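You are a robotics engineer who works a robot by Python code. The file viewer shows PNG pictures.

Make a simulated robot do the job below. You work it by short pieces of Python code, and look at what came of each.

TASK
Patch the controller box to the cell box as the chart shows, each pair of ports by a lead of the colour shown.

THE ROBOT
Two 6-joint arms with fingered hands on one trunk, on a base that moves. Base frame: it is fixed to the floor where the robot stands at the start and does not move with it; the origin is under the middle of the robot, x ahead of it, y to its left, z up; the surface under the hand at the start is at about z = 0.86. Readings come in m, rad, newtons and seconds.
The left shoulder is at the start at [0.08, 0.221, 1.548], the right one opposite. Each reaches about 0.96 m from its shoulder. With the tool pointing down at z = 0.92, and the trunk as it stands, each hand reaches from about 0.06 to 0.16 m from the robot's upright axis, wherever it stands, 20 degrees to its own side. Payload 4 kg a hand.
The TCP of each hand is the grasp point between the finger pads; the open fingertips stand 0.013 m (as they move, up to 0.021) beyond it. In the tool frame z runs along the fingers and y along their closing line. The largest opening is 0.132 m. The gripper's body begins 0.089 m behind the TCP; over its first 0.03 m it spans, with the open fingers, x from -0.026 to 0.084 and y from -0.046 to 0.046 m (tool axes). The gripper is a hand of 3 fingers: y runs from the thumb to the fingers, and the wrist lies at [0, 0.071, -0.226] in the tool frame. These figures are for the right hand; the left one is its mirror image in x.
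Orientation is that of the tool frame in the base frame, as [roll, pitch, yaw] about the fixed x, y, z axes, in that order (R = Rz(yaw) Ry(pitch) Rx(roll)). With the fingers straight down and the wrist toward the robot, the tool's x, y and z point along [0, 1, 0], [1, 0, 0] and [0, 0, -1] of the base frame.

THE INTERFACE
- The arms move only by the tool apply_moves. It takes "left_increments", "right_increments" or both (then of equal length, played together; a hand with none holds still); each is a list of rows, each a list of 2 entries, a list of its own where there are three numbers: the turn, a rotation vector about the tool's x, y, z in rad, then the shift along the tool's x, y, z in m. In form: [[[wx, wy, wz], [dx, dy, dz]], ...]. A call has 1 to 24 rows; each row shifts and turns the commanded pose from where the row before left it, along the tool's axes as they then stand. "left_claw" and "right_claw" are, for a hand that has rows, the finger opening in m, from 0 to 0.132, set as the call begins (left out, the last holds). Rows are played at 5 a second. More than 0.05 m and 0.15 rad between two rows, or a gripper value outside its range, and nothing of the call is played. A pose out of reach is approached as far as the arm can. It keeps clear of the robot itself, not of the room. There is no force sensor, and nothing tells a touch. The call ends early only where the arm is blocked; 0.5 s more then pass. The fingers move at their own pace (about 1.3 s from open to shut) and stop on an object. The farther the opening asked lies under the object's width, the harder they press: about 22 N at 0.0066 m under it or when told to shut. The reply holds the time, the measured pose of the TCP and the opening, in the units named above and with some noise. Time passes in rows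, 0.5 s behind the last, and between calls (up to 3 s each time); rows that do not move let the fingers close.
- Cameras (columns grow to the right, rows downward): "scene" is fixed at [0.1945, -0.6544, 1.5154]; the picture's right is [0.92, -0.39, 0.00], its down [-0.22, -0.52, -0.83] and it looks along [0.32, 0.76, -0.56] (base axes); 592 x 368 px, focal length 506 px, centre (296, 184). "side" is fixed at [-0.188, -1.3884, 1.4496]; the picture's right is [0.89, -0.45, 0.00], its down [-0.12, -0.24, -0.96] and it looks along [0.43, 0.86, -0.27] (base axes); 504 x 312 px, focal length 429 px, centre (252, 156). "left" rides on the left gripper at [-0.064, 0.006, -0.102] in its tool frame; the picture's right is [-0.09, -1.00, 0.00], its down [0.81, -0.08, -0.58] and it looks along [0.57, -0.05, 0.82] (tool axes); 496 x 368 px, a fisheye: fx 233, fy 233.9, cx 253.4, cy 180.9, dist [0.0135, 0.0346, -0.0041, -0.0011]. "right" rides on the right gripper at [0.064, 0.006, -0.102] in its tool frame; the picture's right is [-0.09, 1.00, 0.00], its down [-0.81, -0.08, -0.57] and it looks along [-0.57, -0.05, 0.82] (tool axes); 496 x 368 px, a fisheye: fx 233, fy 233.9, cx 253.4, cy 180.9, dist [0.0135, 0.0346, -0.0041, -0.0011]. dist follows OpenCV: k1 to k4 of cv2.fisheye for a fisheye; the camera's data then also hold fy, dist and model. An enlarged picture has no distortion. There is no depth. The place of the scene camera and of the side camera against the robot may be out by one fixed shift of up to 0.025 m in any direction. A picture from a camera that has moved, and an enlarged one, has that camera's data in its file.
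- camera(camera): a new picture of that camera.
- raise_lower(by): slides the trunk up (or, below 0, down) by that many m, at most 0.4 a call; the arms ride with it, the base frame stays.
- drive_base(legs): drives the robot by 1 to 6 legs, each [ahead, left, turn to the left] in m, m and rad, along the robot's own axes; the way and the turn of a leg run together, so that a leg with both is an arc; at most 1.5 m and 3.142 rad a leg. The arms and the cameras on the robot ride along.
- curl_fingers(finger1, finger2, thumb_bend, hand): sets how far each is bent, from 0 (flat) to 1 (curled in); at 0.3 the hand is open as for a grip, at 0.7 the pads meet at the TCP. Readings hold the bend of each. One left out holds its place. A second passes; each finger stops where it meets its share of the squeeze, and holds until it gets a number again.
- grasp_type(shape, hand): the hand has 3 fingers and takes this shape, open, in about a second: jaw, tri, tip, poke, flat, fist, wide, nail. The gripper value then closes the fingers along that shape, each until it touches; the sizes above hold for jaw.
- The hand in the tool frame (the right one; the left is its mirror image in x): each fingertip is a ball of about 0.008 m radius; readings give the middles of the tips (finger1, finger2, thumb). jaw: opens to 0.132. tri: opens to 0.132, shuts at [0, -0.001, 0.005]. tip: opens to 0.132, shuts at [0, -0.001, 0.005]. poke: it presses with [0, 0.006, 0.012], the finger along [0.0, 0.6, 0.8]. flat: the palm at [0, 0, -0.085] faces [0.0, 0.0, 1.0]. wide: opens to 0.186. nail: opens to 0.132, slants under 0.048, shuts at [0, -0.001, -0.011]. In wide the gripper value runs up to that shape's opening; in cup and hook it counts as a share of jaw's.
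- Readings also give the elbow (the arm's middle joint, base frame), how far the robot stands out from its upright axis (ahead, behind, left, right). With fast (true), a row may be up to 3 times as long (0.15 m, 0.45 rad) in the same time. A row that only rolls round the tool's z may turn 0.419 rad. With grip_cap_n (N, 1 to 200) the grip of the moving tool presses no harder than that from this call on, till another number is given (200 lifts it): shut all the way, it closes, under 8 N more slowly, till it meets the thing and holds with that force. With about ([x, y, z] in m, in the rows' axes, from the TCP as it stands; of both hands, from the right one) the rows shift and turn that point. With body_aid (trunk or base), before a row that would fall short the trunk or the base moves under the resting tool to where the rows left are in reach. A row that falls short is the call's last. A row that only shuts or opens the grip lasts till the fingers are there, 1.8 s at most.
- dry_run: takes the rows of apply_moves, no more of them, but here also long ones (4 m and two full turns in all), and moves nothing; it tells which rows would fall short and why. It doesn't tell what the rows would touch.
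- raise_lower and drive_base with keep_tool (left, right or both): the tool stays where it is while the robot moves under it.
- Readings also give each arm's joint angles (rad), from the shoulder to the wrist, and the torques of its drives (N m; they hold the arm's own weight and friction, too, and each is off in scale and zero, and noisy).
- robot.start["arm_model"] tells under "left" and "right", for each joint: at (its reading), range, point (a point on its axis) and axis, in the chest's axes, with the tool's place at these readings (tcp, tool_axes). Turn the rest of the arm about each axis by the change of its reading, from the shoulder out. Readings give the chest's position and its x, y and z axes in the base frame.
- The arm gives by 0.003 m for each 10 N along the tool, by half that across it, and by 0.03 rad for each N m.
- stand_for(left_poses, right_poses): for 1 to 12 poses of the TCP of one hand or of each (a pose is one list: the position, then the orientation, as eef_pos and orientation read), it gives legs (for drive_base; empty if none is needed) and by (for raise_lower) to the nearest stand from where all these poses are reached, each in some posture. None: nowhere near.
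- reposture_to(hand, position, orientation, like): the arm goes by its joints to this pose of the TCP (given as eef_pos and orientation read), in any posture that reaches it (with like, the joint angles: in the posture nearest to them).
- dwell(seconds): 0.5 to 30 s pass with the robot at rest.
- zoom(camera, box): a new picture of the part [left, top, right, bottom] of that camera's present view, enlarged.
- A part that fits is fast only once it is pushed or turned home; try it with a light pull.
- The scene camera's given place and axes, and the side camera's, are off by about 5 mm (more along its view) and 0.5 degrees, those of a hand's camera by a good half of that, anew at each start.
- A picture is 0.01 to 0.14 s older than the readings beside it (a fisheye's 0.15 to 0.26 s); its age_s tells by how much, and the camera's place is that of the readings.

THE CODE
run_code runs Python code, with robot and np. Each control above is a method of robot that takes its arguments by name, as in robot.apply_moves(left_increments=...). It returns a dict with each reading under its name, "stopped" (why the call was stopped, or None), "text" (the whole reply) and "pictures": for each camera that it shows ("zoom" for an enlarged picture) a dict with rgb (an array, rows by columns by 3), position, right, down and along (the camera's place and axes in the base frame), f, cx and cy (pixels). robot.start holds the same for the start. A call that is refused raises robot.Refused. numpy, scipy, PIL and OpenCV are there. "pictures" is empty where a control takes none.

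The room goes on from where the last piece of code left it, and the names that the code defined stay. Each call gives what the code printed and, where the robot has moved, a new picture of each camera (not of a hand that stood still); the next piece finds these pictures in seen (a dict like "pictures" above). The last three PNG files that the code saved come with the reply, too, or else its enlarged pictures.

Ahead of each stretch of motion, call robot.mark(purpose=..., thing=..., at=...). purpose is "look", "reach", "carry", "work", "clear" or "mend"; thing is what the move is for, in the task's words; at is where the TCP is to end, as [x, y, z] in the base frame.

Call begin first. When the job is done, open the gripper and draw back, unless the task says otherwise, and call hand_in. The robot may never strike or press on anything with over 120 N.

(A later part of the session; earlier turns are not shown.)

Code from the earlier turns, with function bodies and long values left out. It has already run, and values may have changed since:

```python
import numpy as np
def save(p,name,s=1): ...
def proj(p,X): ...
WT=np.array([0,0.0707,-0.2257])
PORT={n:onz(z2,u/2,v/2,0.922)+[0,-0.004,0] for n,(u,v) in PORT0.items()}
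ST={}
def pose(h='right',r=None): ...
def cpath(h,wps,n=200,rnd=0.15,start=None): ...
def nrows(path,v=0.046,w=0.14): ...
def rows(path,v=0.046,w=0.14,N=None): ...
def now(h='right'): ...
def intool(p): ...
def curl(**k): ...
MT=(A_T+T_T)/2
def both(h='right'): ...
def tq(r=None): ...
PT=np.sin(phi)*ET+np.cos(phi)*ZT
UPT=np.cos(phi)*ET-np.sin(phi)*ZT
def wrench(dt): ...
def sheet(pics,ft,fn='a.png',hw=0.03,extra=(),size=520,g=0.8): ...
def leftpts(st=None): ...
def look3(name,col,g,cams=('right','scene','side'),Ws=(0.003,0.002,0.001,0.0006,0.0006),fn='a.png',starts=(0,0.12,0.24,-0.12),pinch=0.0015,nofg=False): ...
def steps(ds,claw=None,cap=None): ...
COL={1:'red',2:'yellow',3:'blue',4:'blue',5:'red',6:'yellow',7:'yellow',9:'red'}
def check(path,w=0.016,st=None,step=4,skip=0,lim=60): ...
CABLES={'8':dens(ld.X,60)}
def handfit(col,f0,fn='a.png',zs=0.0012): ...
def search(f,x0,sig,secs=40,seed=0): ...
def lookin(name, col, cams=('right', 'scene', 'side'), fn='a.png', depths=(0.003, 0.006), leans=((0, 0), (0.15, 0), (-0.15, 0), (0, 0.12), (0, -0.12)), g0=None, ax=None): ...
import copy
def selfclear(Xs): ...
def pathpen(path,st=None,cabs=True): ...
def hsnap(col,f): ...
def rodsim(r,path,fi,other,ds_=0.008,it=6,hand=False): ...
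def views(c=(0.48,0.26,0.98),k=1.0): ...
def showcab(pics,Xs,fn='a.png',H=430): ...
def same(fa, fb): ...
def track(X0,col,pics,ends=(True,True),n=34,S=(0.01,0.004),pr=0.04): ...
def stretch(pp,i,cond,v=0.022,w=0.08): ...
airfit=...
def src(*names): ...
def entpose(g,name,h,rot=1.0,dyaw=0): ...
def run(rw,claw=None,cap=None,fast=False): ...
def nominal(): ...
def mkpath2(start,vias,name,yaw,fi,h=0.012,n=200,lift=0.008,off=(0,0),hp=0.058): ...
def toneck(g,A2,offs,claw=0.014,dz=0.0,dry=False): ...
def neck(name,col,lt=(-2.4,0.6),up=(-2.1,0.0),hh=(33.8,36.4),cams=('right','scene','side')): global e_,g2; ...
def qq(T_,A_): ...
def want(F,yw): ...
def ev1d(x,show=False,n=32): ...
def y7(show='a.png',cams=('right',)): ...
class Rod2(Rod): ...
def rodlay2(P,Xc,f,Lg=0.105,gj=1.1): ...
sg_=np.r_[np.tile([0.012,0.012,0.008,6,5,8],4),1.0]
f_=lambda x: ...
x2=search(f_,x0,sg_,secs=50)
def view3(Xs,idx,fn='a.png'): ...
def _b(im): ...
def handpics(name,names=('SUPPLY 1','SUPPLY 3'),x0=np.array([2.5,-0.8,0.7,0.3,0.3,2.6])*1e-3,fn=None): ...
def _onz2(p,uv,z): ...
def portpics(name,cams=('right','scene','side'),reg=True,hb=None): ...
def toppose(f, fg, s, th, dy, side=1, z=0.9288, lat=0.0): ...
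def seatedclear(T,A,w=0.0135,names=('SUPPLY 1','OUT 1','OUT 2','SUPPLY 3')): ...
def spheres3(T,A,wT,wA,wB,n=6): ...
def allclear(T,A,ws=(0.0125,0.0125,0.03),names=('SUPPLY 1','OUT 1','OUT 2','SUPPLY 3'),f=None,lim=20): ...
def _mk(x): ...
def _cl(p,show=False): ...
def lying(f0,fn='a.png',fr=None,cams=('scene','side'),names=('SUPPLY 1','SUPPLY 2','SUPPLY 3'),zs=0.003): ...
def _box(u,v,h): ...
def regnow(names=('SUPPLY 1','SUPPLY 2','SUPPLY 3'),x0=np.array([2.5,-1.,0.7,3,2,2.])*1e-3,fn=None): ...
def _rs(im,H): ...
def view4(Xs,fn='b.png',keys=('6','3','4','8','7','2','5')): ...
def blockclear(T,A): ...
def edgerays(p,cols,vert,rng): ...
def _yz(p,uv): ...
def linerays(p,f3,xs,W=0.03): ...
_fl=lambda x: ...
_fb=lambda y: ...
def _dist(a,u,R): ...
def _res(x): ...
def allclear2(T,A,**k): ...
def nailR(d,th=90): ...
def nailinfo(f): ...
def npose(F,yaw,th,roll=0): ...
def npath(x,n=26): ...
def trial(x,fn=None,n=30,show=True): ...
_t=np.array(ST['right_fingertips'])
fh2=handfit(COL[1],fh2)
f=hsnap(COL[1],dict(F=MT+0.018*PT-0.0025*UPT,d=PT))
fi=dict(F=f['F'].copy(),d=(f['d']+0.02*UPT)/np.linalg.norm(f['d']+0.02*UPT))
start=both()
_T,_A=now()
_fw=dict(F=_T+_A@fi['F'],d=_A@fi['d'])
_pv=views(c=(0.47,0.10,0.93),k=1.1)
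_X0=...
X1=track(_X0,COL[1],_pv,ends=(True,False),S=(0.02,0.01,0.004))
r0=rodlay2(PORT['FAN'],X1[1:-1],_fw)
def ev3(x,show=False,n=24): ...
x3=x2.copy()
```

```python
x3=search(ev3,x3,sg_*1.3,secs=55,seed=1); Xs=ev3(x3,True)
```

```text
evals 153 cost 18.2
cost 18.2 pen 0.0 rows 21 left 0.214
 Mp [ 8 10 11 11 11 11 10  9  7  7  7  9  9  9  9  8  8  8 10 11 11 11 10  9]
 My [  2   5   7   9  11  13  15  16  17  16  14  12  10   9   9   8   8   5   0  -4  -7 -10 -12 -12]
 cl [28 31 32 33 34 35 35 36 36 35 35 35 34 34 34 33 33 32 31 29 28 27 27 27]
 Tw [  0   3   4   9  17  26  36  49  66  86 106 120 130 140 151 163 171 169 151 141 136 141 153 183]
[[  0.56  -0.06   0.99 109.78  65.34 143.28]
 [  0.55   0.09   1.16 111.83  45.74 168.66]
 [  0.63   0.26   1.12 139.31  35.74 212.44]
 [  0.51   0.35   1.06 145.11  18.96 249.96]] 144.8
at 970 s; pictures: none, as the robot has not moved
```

```python
for _off,_hp in (((-0.02,0.0),0.05),((-0.012,0.004),0.055),((-0.025,0.008),0.04)):
    pp=mkpath2(start,x3[:-1].reshape(-1,6),'SUPPLY 2',x3[-1],fi,off=_off,hp=_hp,h=0.011)
    print(_off,check(pp,w=0.012,step=2,lim=45))
    for _i in (178,184,188,192,196,199):
        _t,_a=pp[_i]; _o=allclear2(_t,_a,ws=(0.009,0.009,0.0125),lim=12); _o.pop('wall'); _tip=_t+_a@(fi['F']+0.0135*fi['d'])
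        print('  ',_i,_t.round(3),_o,'pin to red9 %.0f'%(np.linalg.norm(CABLES['9']-_tip,axis=1).min()*1e3))
```

```text
(-0.02, 0.0) margin (0.15, 90, 3) body 0.05 dq 0.05 rows 23 qend [-0.53  0.7   0.99  0.94 -1.32  2.33] {'cell': (40, 'ball', 0), 'ctrl': (22, 'B0', 199), 'table': (11, 'T0', 0), 'cab9': (-3, 'A1', 196), 'cab5': (-3, 'T1', 199), 'cab3': (31, 'A1', 178), 'cab2': (13, 'A1', 176)}
   178 [0.522 0.358 1.047] {} pin to red9 33
   184 [0.523 0.37  1.023] {} pin to red9 23
   188 [0.524 0.378 1.007] {'c9': (8, 'B0')} pin to red9 25
   192 [0.525 0.386 0.991] {'c9': (2, 'B1')} pin to red9 35
   196 [0.536 0.387 0.976] {'c9': (-4, 'A1'), 'c5': (7, 'T1')} pin to red9 49
   199 [0.545 0.387 0.964] {'SUPPLY 3': (11, 'A1'), 'c9': (-2, 'A1'), 'c5': (-5, 'T1')} pin to red9 62
(-0.012, 0.004) margin (0.15, 90, 3) body 0.05 dq 0.05 rows 23 qend [-0.53  0.7   0.99  0.94 -1.32  2.33] {'cell': (40, 'ball', 0), 'ctrl': (22, 'B0', 199), 'table': (11, 'T0', 0), 'cab9': (0, 'A1', 199), 'cab5': (-3, 'T1', 199), 'cab3': (33, 'A1', 176), 'cab2': (16, 'A1', 174)}
   178 [0.525 0.36  1.048] {} pin to red9 35
   184 [0.528 0.373 1.026] {} pin to red9 27
   188 [0.53  0.382 1.011] {} pin to red9 31
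   192 [0.533 0.39  0.995] {'c9': (11, 'A1')} pin to red9 41
   196 [0.539 0.389 0.978] {'c9': (0, 'A1'), 'c5': (5, 'T1')} pin to red9 52
   199 [0.545 0.387 0.964] {'SUPPLY 3': (11, 'A1'), 'c9': (-2, 'A1'), 'c5': (-5, 'T1')} pin to red9 62
(-0.025, 0.008) margin (0.15, 90, 3) body 0.05 dq 0.05 rows 23 qend [-0.53  0.7   0.99  0.94 -1.32  2.33] {'cell': (40, 'ball', 0), 'ctrl': (22, 'B0', 199), 'table': (11, 'T0', 0), 'cab9': (-2, 'A1', 196), 'cab5': (-3, 'T1', 199), 'cab3': (29, 'A1', 176), 'cab2': (12, 'A1', 174)}
   178 [0.52  0.361 1.043] {} pin to red9 31
   184 [0.52  0.375 1.017] {} pin to red9 23
   188 [0.52  0.384 1.   ] {'c9': (3, 'B1')} pin to red9 30
   192 [0.52  0.393 0.983] {'c9': (0, 'B1')} pin to red9 41
   196 [0.533 0.391 0.972] {'c9': (-5, 'A1'), 'c5': (6, 'T1')} pin to red9 52
   199 [0.545 0.387 0.964] {'SUPPLY 3': (11, 'A1'), 'c9': (-2, 'A1'), 'c5': (-5, 'T1')} pin to red9 62
at 970 s; pictures: none, as the robot has not moved
```

```python
pp=mkpath2(start,x3[:-1].reshape(-1,6),'SUPPLY 2',x3[-1],fi,off=(-0.015,0.004),hp=0.052,h=0.011)
robot.mark(purpose='carry',thing='free plug of the red lead from FAN, to SUPPLY 2',at=pp[-1][0].tolist())
j=stretch(pp,0,lambda T:T[:,1]>0.12)
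f1=hsnap(COL[1],f); same(f,f1); sheet([intool(f1['pics'][0])],f1,'a.png')
_q=robot.zoom(camera='side',box=[150,70,280,190])['pictures']['zoom']; save(_rs(_q['rgb'],620),'b.png')
```

```text
at 105 [0.5585, 0.1243, 1.1712] 23 rows
t 975.1 F [18.1  1.5 -0.7] lat/up [2.6 9.4] off [0.2 3.4] [(18, 24)] [0.66, 0.68, 0.7] [[0.6, 12.6, -0.9], [1.3, -10.6, 0.9]]
moved in view: face [ 0.1 -1.7] tail [-0.1  0.5]
at 975 s; pictures: scene, right, side, a.png, b.png
```

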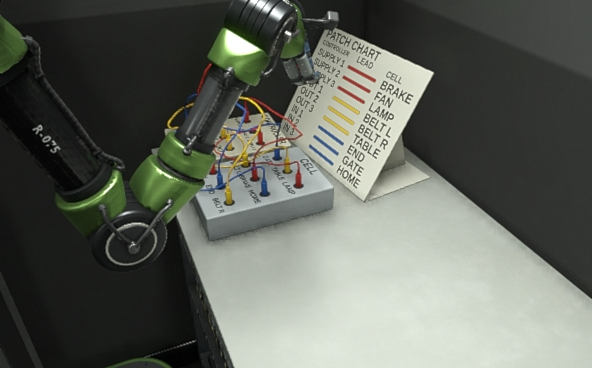

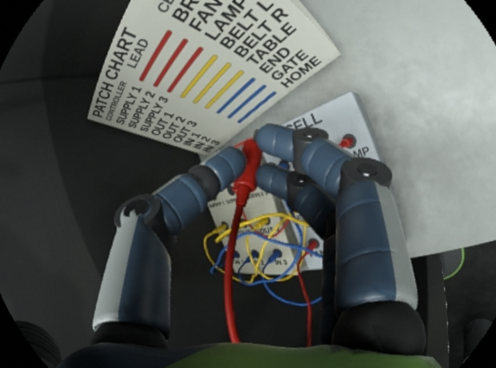

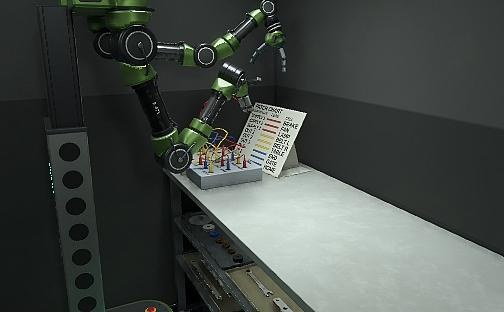

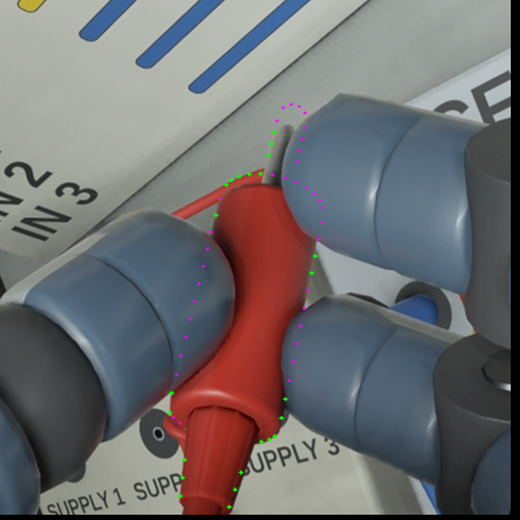

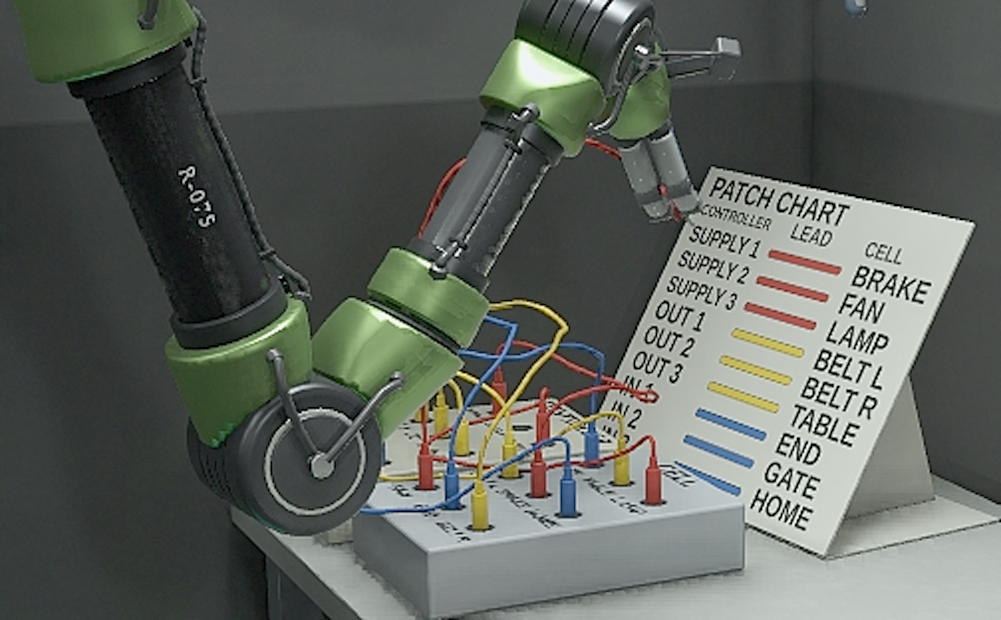

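```python
j=stretch(pp,j,lambda T:T[:,2]<1.02)
f2=hsnap(COL[1],f); same(f,f2); sheet([intool(f2['pics'][0])],f2,'a.png')
_p=robot.zoom(camera='right',box=[130,0,400,200])['pictures']['zoom']; save(_rs(_p['rgb'],600),'b.png')
```

```text
at 186 [0.5279, 0.3764, 1.019] 19 rows
t 980.1 F [18.6  1.7 -4.5] lat/up [2.5 2. ] off [0.1 5. ] [(23, 29)] [0.66, 0.68, 0.7] [[0.6, 12.6, -0.9], [1.3, -10.6, 0.9]]
moved in view: face [-0.8 -0.1] tail [0.1 0.5]
at 980 s; pictures: scene, right, side, a.png, b.png
```

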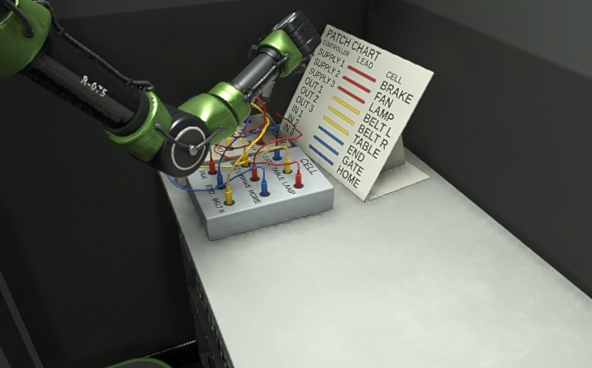

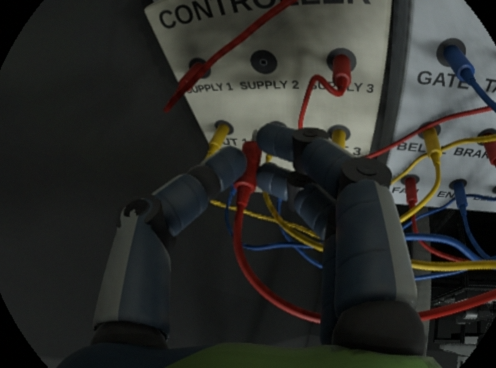

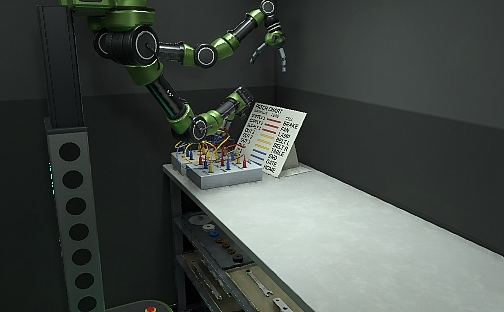

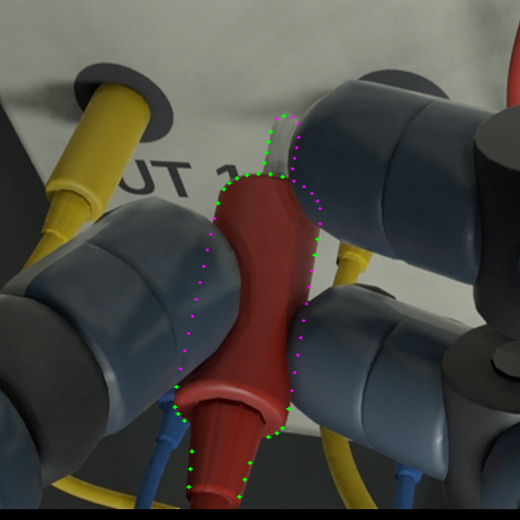

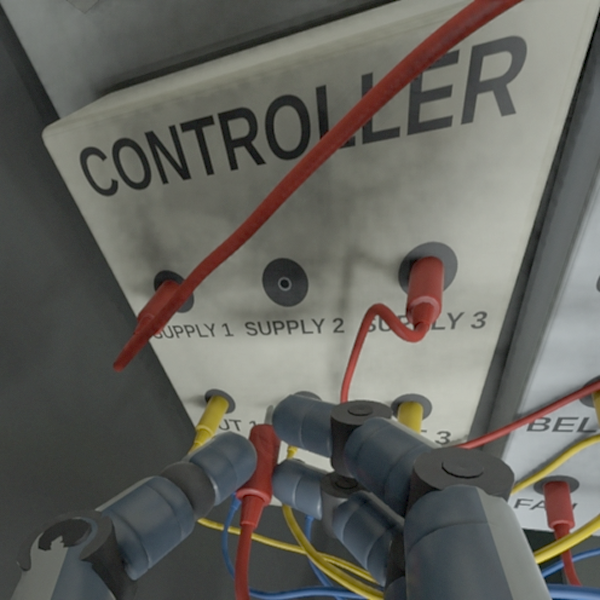

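```python
_q=robot.zoom(camera='side',box=[165,95,275,185])['pictures']['zoom']; _s=robot.zoom(camera='scene',box=[160,40,340,200])['pictures']['zoom']
_l=robot.camera(camera='left')['pictures']['left']; _u,_v=proj(_l,np.array([0.47,0.3,1.03]))[0]; _l=robot.zoom(camera='left',box=_box(_u,_v,65))['pictures']['zoom']
_p=robot.zoom(camera='right',box=[200,160,496,368])['pictures']['zoom']
save(np.hstack([_rs(_q['rgb'],600),_rs(_s['rgb'],600)]),'a.png'); save(np.hstack([_rs(_l['rgb'],750),_rs(_p['rgb'],750)]),'b.png')
```

```text
at 980 s; pictures: a.png, b.png
```

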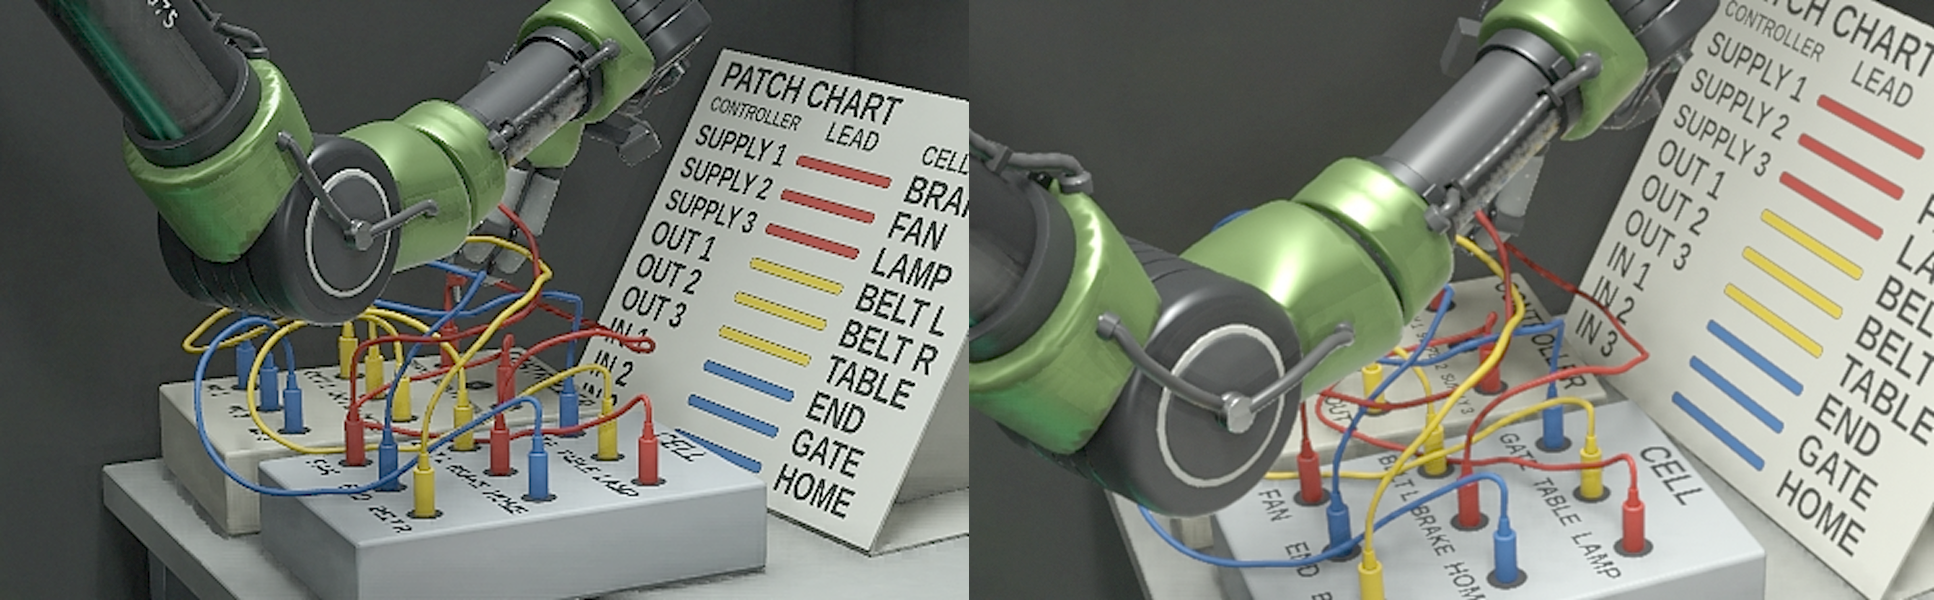

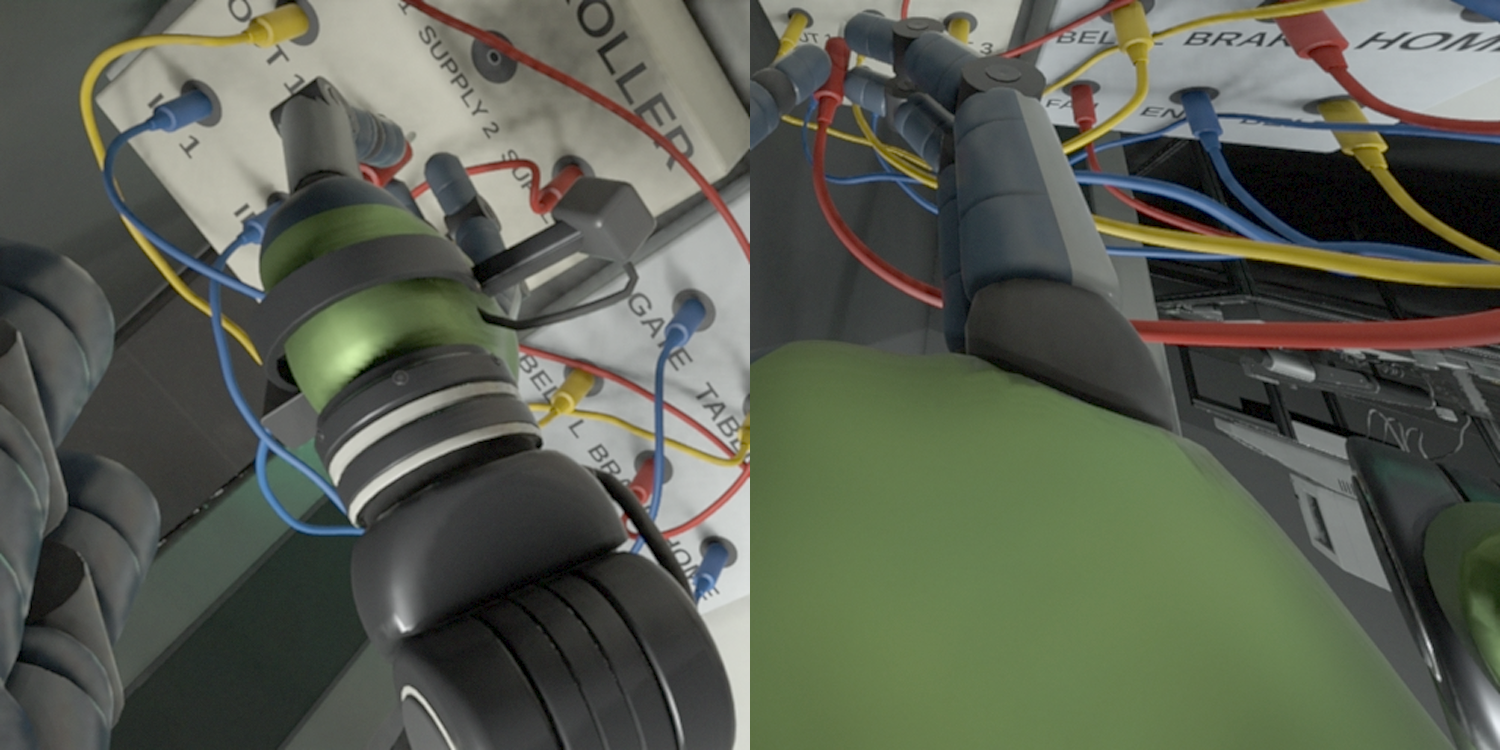

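```python
j=stretch(pp,j,lambda T:T[:,2]<0.5)
f3=hsnap(COL[1],f2); same(f2,f3)
g=look3('SUPPLY 2',COL[1],f3,cams=('right','side'))
```

```text
at 199 [0.5461, 0.3885, 0.9654] 5 rows
t 981.6 F [18.6  1.7 -4.7] lat/up [2.6 0.7] off [0.1 4.9] [(23, 30)] [0.66, 0.68, 0.7] [[0.6, 12.6, -0.9], [1.3, -10.6, 0.9]]
moved in view: face [-0.1  0.1] tail [ 0.  -0.1]
pts {'SUPPLY 2': 30, 'SUPPLY 1': 46, 'SUPPLY 3': 47} x [ 4.1  1.4  0.6 16.4  1.3 -2.4] inl 120 123
scores [np.float32(36.3), np.float32(36.3), np.float32(36.3), np.float32(36.4)]
SUPPLY 2 tip-port [0.2  0.14 9.65] lean deg [2.9 2. ] [(21, 29), (19, 33)] sd [0.07 0.05 0.08] | in hand [17.66  1.45 -3.77] [2.7 0.8] pinch over face 16.6 off [0.3 4. ] hand-read [-1.6 -3.3 -1.9]
at 982 s; pictures: scene, right, side, a.png
```

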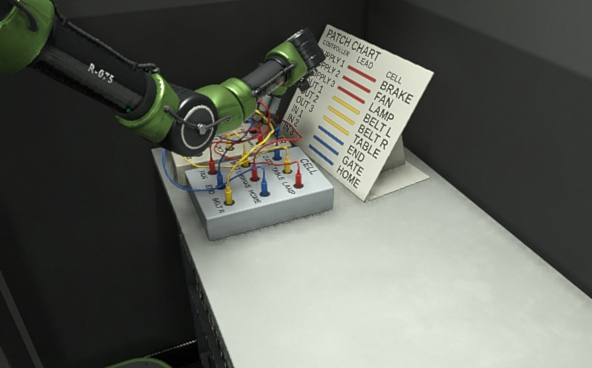

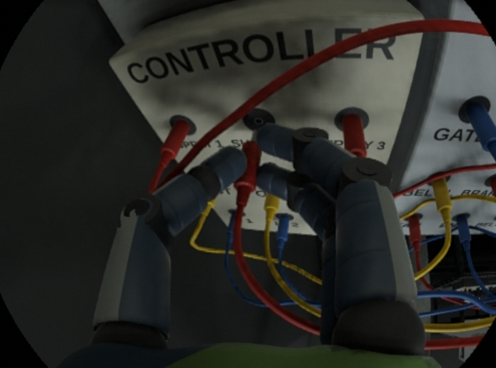

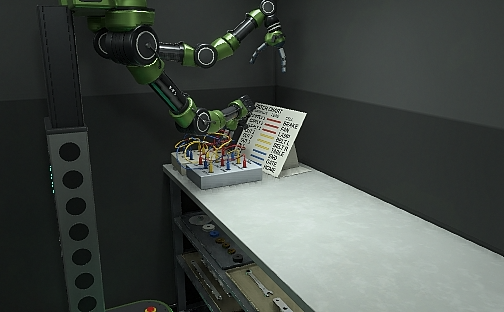

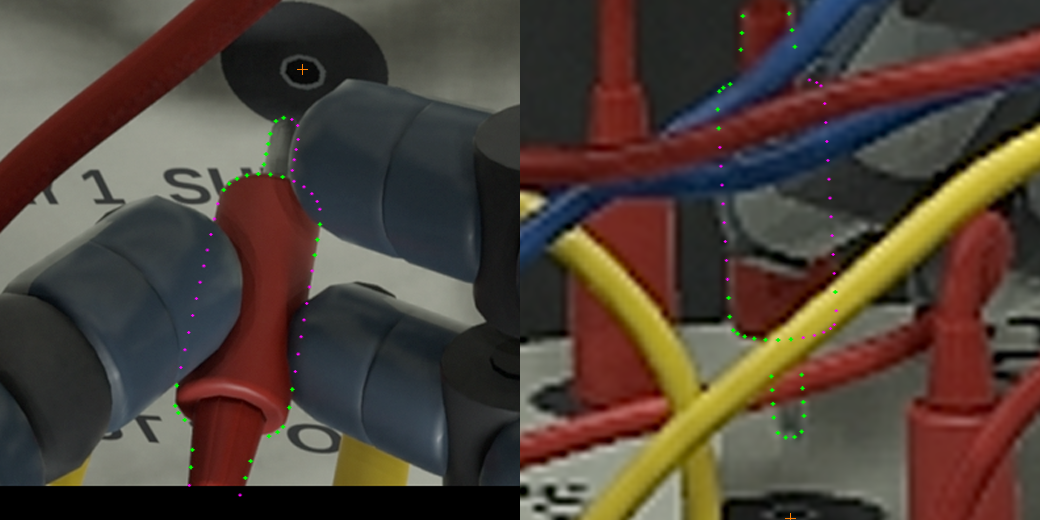

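```python
_T2,_A2=entpose(g,'SUPPLY 2',0.0045,0.85,0)
print(check([both(),(_T2-[0,0,0.01],_A2)],w=0.012,step=1,skip=1,lim=45), allclear2(_T2-[0,0,0.01],_A2,ws=(0.009,0.009,0.0125),lim=12))
run(rows(cpath('right',[(_T2,_A2)],start=both()),N=2)+[[[0,0,0],(_A2.T@[0,0,-0.0013]).tolist()]]*2)
print(ST['right_eef_pos'],(_T2-[0,0,0.0026]).round(4))
g=look3('SUPPLY 2',COL[1],g['tool'],cams=('right','side','scene'))
```

```text
margin (0.52, 1, 6) body 0.34 dq 0.13 rows 1 qend [-0.54  0.74  0.87  0.94 -1.3   2.31] {'ctrl': (8, 'B0', 1), 'cab9': (1, 'A1', 1), 'cab5': (-4, 'T1', 1), 'cab2': (44, 'fore', 1)} {'SUPPLY 3': (8, 'A1'), 'c9': (0, 'A1'), 'c5': (-5, 'T1'), 'wall': (94, 'T2')}
[0.548, 0.3882, 0.9569] [0.5469 0.3899 0.957 ]
pts {'SUPPLY 2': 36, 'SUPPLY 1': 47, 'SUPPLY 3': 46} x [ 4.7  2.4  1.6 14.2 -1.3 -1.8] inl 119 129
scores [np.float32(55.7), np.float32(55.4), np.float32(55.4), np.float32(55.4)]
SUPPLY 2 tip-port [ 0.09 -0.    1.86] lean deg [0.1 0.6] [(17, 29), (15, 27), (18, 29)] sd [0.04 0.04 0.04] | in hand [17.79  1.38 -3.35] [2.5 0.4] pinch over face 16.8 off [0.4 3.4] hand-read [-2.8 -2.6 -1.2]
at 983 s; pictures: scene, right, side, a.png
```

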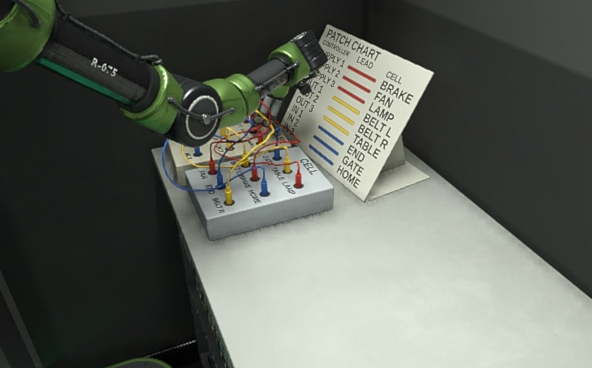

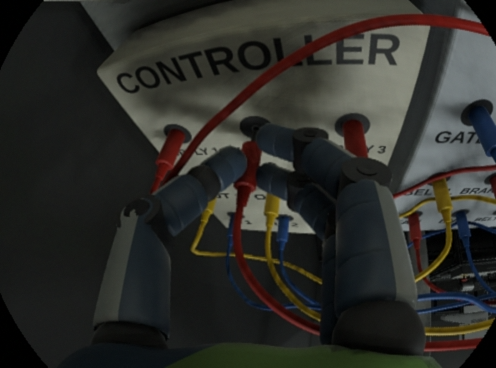

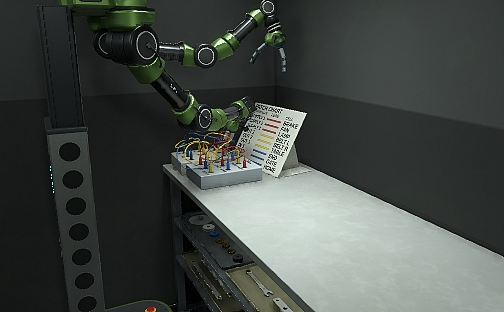

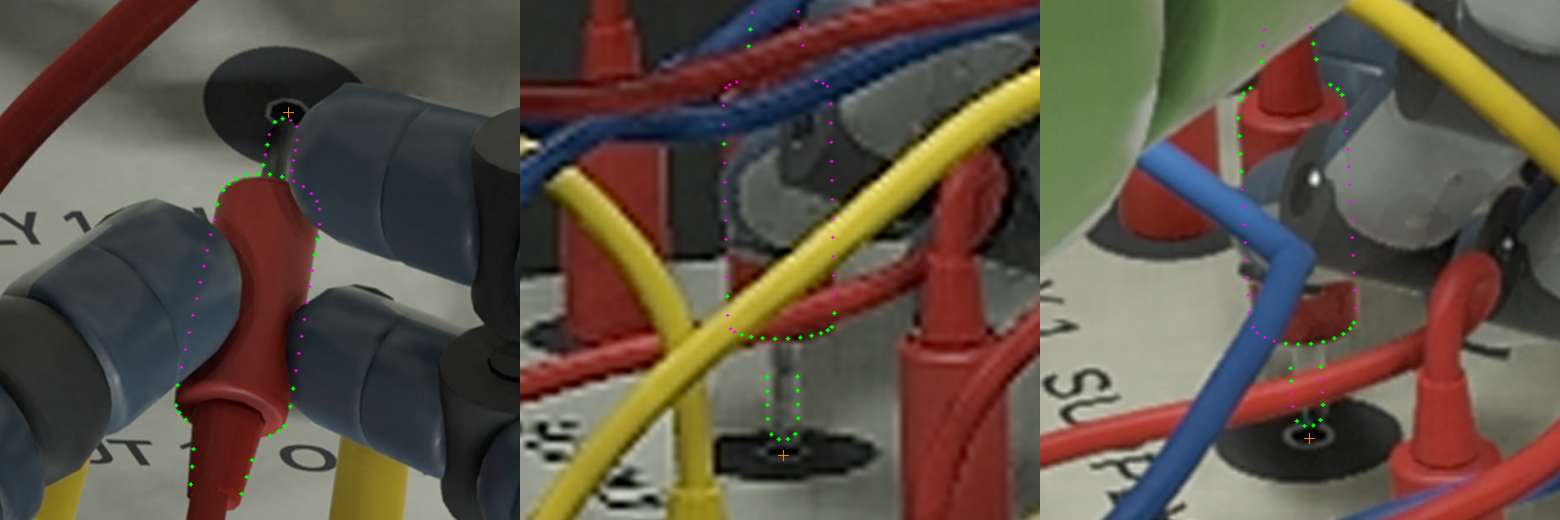

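```python
robot.mark(purpose='work',thing='red plug into SUPPLY 2',at=(pose()[0]-[0,0,0.007]).tolist())
t0=tq(); steps([(0,0,-1.3),(0,0,-1.3),(0,0,-1.3)]); print('force',wrench(tq()-t0).round(1),ST['right_eef_pos'])
g1=look3('SUPPLY 2',COL[1],g['tool'],cams=('right','side','scene'),starts=(0,))
```

```text
force [ 0.2 -0.8  0.8] [0.546, 0.3881, 0.9539]
pts {'SUPPLY 2': 32, 'SUPPLY 1': 42, 'SUPPLY 3': 46} x [ 3.3  2.1  0.3 14.5 -0.7 -2.1] inl 114 120
scores [np.float32(57.1)]
SUPPLY 2 tip-port [-0.55 -0.2  -1.46] lean deg [-0.8  1.6] [(22, 27), (21, 34), (12, 19)] sd [0.04 0.04 0.05] | in hand [17.88  1.37 -4.21] [ 2.3 -0.7] pinch over face 16.9 off [0.3 4. ] hand-read [-0.9 -2.6 -1.1]
at 984 s; pictures: scene, right, side, a.png
```

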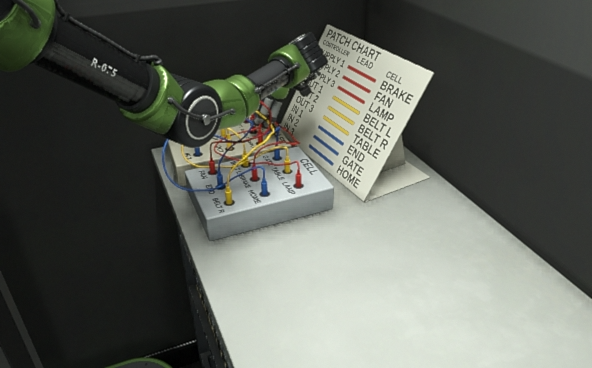

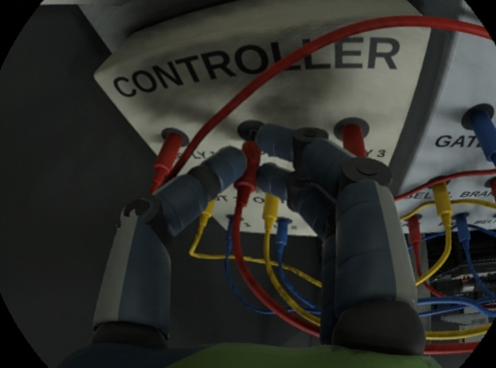

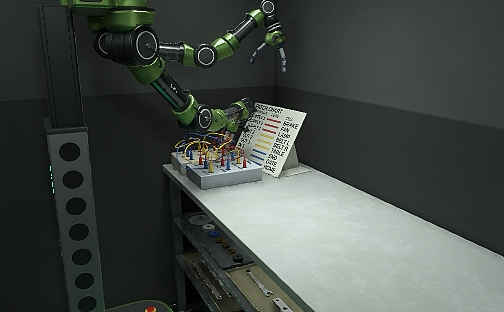

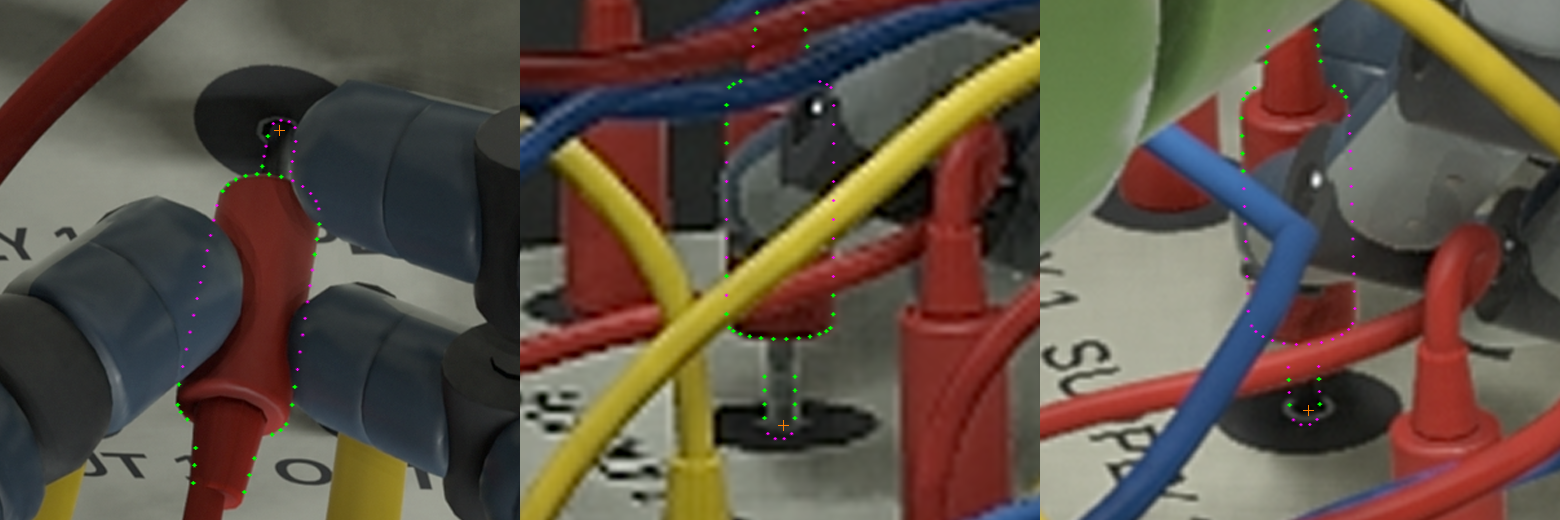

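```python
steps([(0.15,0,-1.3),(0,0,-1.3),(0,0,-1.2)]); print('force',wrench(tq()-t0).round(1),ST['right_eef_pos'])
g1=lookin('SUPPLY 2',COL[1],cams=('right','side','scene'))
```

```text
force [ 0.2 -0.5  3.1] [0.547, 0.3893, 0.95]
pts {'SUPPLY 2': 29, 'SUPPLY 1': 40, 'SUPPLY 3': 46} x [ 2.6  2.2 -0.6 13.  -0.6 -2.7] inl 109 115
SUPPLY 2 gap 10.2 lean [-0.6  1.4] [(19, 26), (21, 31), (13, 21)] score 63 pinch over face 17.1 off [0.  4.5] tips [[-0.3, 12.2, -0.2], [1.3, -10.6, 0.9]] [0.66, 0.68, 0.7]
at 985 s; pictures: scene, side, a.png
```

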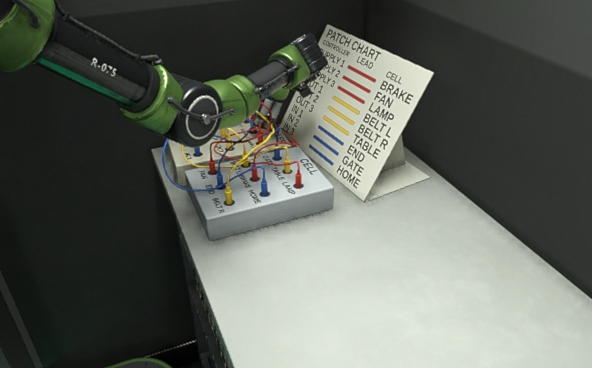

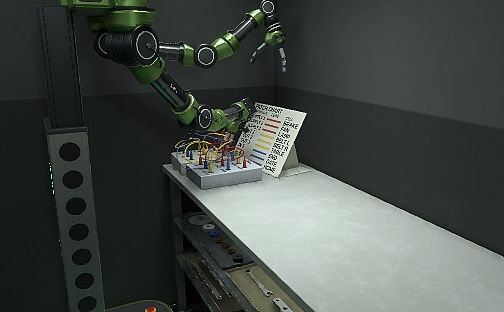

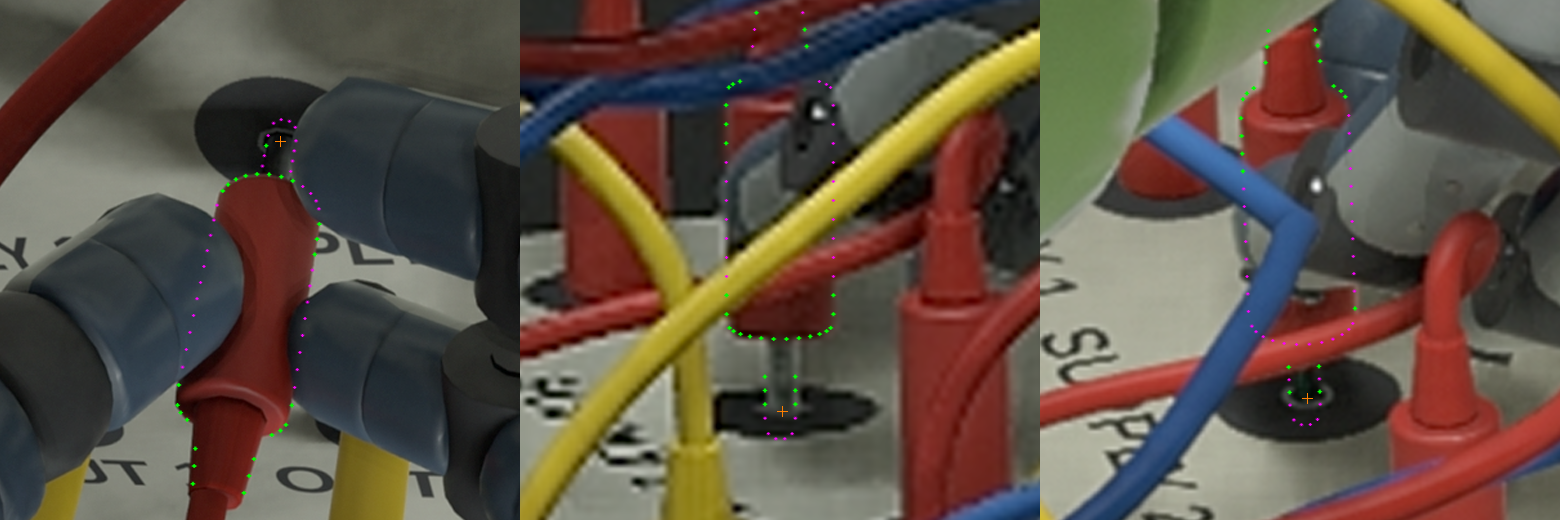

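```python
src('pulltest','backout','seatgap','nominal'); print(g1 if not isinstance(g1,dict) else {k:(v if np.size(v)<10 else '...') for k,v in g1.items()})
```

```text
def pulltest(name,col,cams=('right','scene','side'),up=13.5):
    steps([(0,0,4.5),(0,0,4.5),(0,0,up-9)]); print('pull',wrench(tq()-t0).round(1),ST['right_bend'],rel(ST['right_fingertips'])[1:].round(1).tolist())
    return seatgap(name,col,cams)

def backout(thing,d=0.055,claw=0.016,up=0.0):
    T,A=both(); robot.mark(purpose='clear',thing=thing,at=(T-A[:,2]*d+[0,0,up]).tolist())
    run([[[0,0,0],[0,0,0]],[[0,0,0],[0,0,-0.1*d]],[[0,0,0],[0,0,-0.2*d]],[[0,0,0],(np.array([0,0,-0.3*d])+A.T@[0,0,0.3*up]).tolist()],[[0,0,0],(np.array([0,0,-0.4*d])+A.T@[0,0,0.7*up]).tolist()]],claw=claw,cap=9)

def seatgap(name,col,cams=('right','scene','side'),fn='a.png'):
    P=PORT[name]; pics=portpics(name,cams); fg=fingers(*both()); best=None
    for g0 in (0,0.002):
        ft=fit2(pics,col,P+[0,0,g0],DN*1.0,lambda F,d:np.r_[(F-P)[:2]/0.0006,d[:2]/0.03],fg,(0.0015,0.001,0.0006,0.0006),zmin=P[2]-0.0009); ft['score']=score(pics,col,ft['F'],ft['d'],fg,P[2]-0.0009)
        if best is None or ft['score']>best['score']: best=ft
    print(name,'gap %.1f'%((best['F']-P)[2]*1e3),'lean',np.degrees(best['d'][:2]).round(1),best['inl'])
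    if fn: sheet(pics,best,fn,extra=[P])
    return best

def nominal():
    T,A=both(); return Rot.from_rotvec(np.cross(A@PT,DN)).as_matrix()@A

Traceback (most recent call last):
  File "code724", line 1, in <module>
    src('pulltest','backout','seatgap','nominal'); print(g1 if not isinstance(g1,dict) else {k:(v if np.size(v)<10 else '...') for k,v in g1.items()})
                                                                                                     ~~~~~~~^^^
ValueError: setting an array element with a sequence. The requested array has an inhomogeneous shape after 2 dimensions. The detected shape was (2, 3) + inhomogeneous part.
at 985 s; pictures: none, as the robot has not moved
```

```python
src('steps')
T,A=both(); robot.mark(purpose='work',thing='red lead plug into SUPPLY 2',at=(T+[0,0,-0.0015]).tolist())
steps([(0,0,-1.6)]); print(wrench(tq()-t0).round(1))
g1=lookin('SUPPLY 2',COL[1],cams=('right','side','scene'))
```

```text
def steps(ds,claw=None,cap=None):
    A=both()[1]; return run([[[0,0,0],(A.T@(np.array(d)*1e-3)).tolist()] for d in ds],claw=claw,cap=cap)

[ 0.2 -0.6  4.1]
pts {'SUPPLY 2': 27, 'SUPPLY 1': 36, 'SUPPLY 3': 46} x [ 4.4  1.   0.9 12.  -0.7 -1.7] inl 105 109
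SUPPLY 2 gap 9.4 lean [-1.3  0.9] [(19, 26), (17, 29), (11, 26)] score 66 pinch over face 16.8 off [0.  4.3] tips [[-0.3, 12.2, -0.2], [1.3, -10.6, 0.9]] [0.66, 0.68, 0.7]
at 986 s; pictures: scene, side, a.png
```

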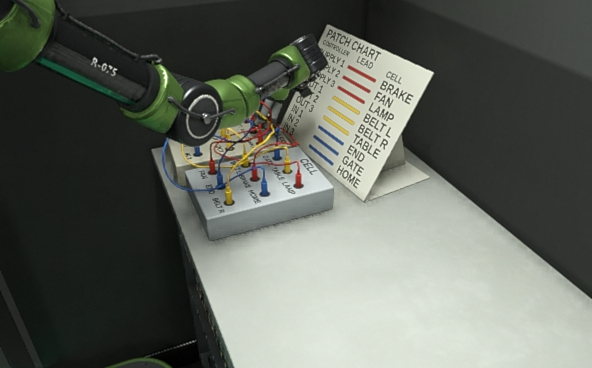

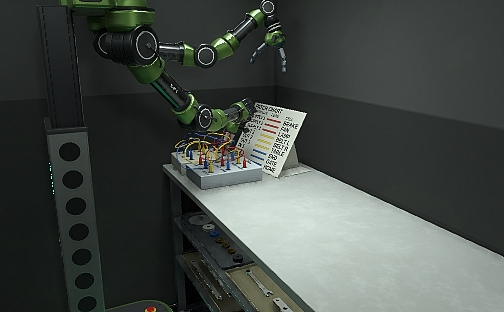

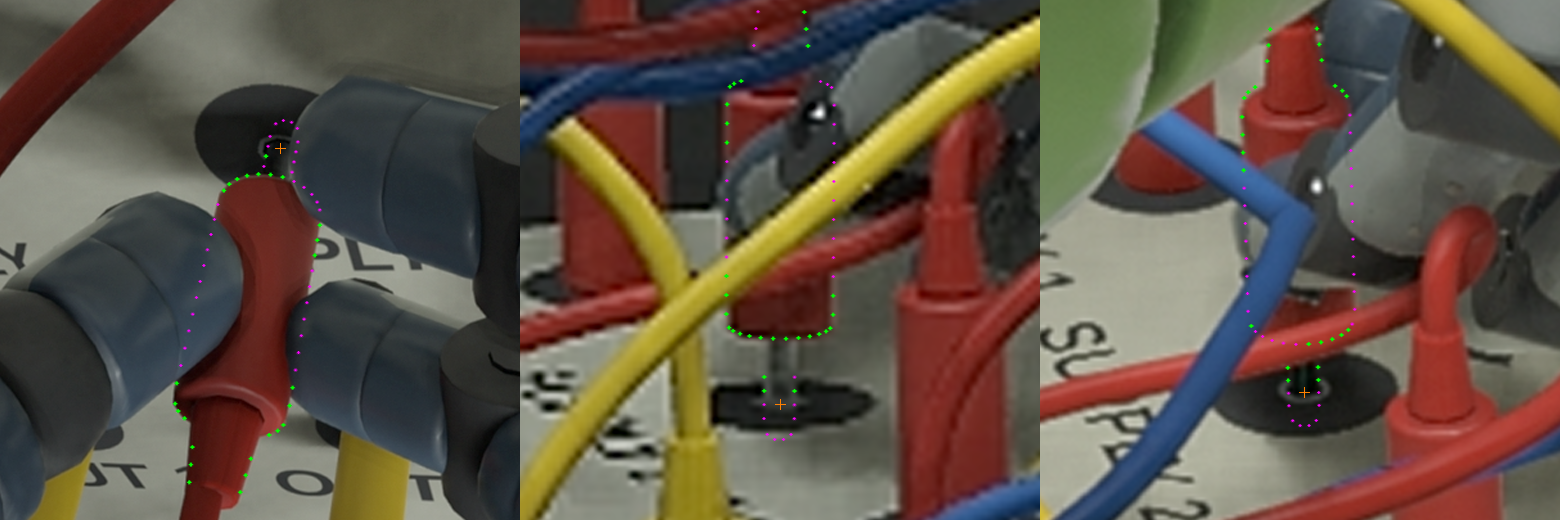

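```python
steps([(0,0,-1.3)]); print(wrench(tq()-t0).round(1))
g1=lookin('SUPPLY 2',COL[1],cams=('right','side','scene')); print((np.array(ST['right_fingertips'])[:,2]-PORT['SUPPLY 2'][2]-0.008)*1e3)
```

```text
[ 0.7 -0.9  4.8]
pts {'SUPPLY 2': 25, 'SUPPLY 1': 36, 'SUPPLY 3': 41} x [ 3.3  1.3  1.  11.8 -1.7 -2.7] inl 98 102
SUPPLY 2 gap 7.1 lean [-0.8  0.7] [(19, 26), (19, 27), (8, 21)] score 65 pinch over face 17.1 off [0.1 4.8] tips [[-0.3, 12.2, -0.2], [1.3, -10.6, 0.9]] [0.66, 0.68, 0.7]
[-923.2311 -923.4311 -923.3311]
at 986 s; pictures: scene, side, a.png
```

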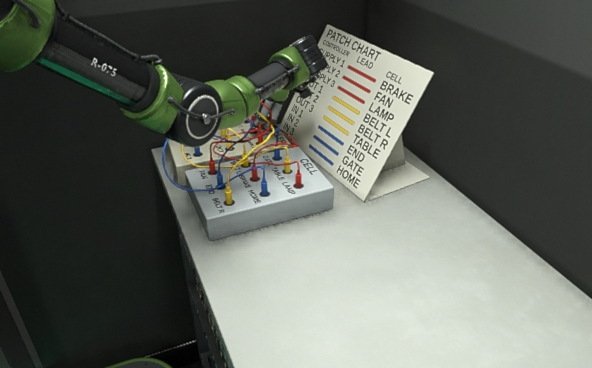

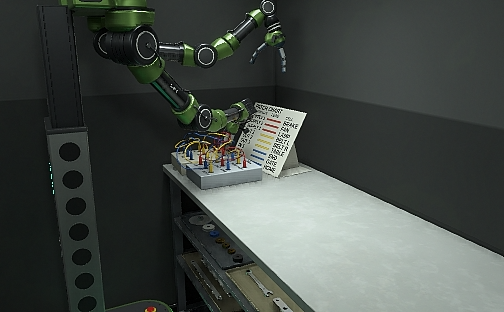

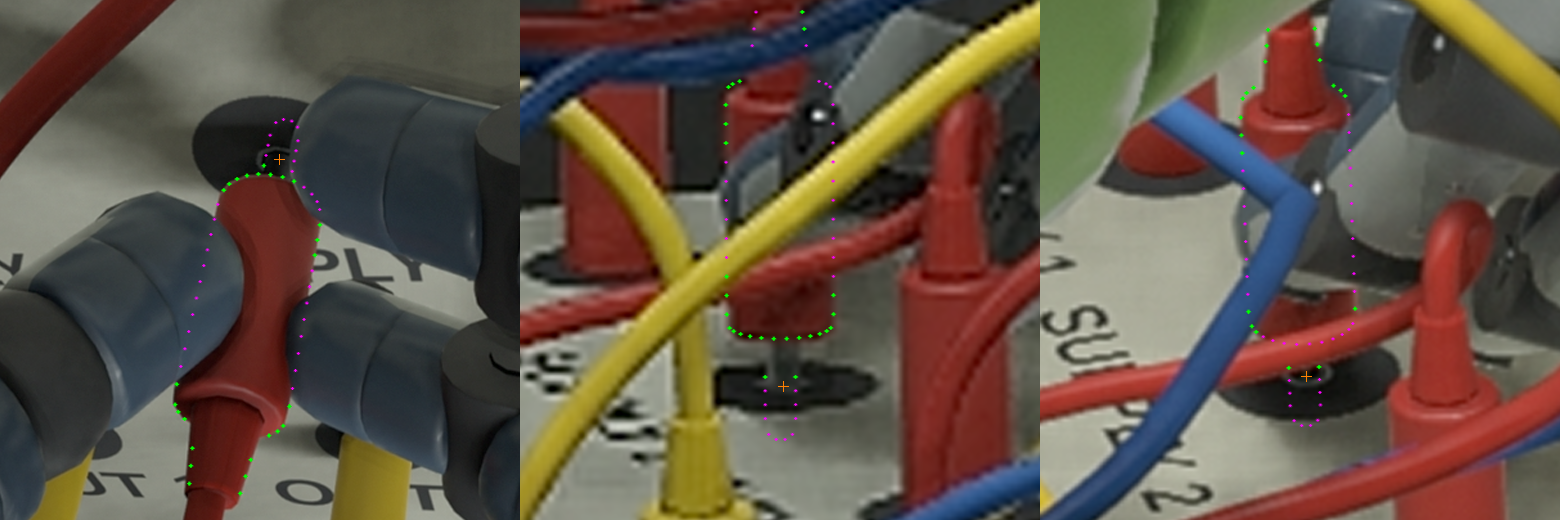

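```python
Th,Ah=g1['hand']; _tp=Th+np.array(ST['right_fingertips'])@Ah.T; print(((_tp[:,2]-PORT['SUPPLY 2'][2]-0.008)*1e3).round(1), (_tp-PORT['SUPPLY 2']).round(4))
_ps=toneck(g1,nominal(),[(23,-0.3,3.5,0.3),(30,-1,1.8,0.7),(35.6,-1,-0.6,1)],dz=0.0008,dry=True)
```

```text
[ 6.4 16.4 15.9] [[ 0.0171 -0.0181  0.0144]
 [-0.0031 -0.012   0.0244]
 [ 0.011   0.006   0.0239]]
shift [-3.3  2.8 19.3] margin (0.51, 0, 6) body 0.34 dq 0.05 rows 1 qend [-0.55  0.76  0.91  0.88 -1.34  2.39] {'ctrl': (6, 'B0', 0), 'cab9': (1, 'A1', 2), 'cab5': (-9, 'T1', 3)}
at 986 s; pictures: none, as the robot has not moved
```

```python
robot.mark(purpose='reach',thing='neck of the red plug in SUPPLY 2',at=_ps[-1][0].tolist())
toneck(g1,nominal(),[(23,-0.3,3.5,0.3),(30,-1,1.8,0.7),(35.6,-1,-0.6,1)],dz=0.0008)
neck('SUPPLY 2',COL[1],lt=(-2.9,0.6),up=(-1.8,0.2),cams=('right','side','scene'))
```

```text
shift [-3.3  2.8 19.3] margin (0.51, 0, 6) body 0.34 dq 0.05 rows 1 qend [-0.55  0.76  0.91  0.88 -1.34  2.39] {'ctrl': (6, 'B0', 0), 'cab9': (1, 'A1', 2), 'cab5': (-9, 'T1', 3)}
pts {'SUPPLY 2': 41, 'SUPPLY 1': 28, 'SUPPLY 3': 47} x [ 3.   0.7  0.4 15.8 -0.9 -1.7] inl 116 116
SUPPLY 2 gap 6.4 lean [-0.6  0.8] [(29, 37), (21, 29), (16, 22)] score 82 pinch over face 34.3 off [-0.6  0.3] tips [[1.1, 16.1, 1.2], [-0.6, -16.4, -0.3]] [0.66, 0.66, 0.65]
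not closed
at 988 s; pictures: scene, right, side, a.png
```

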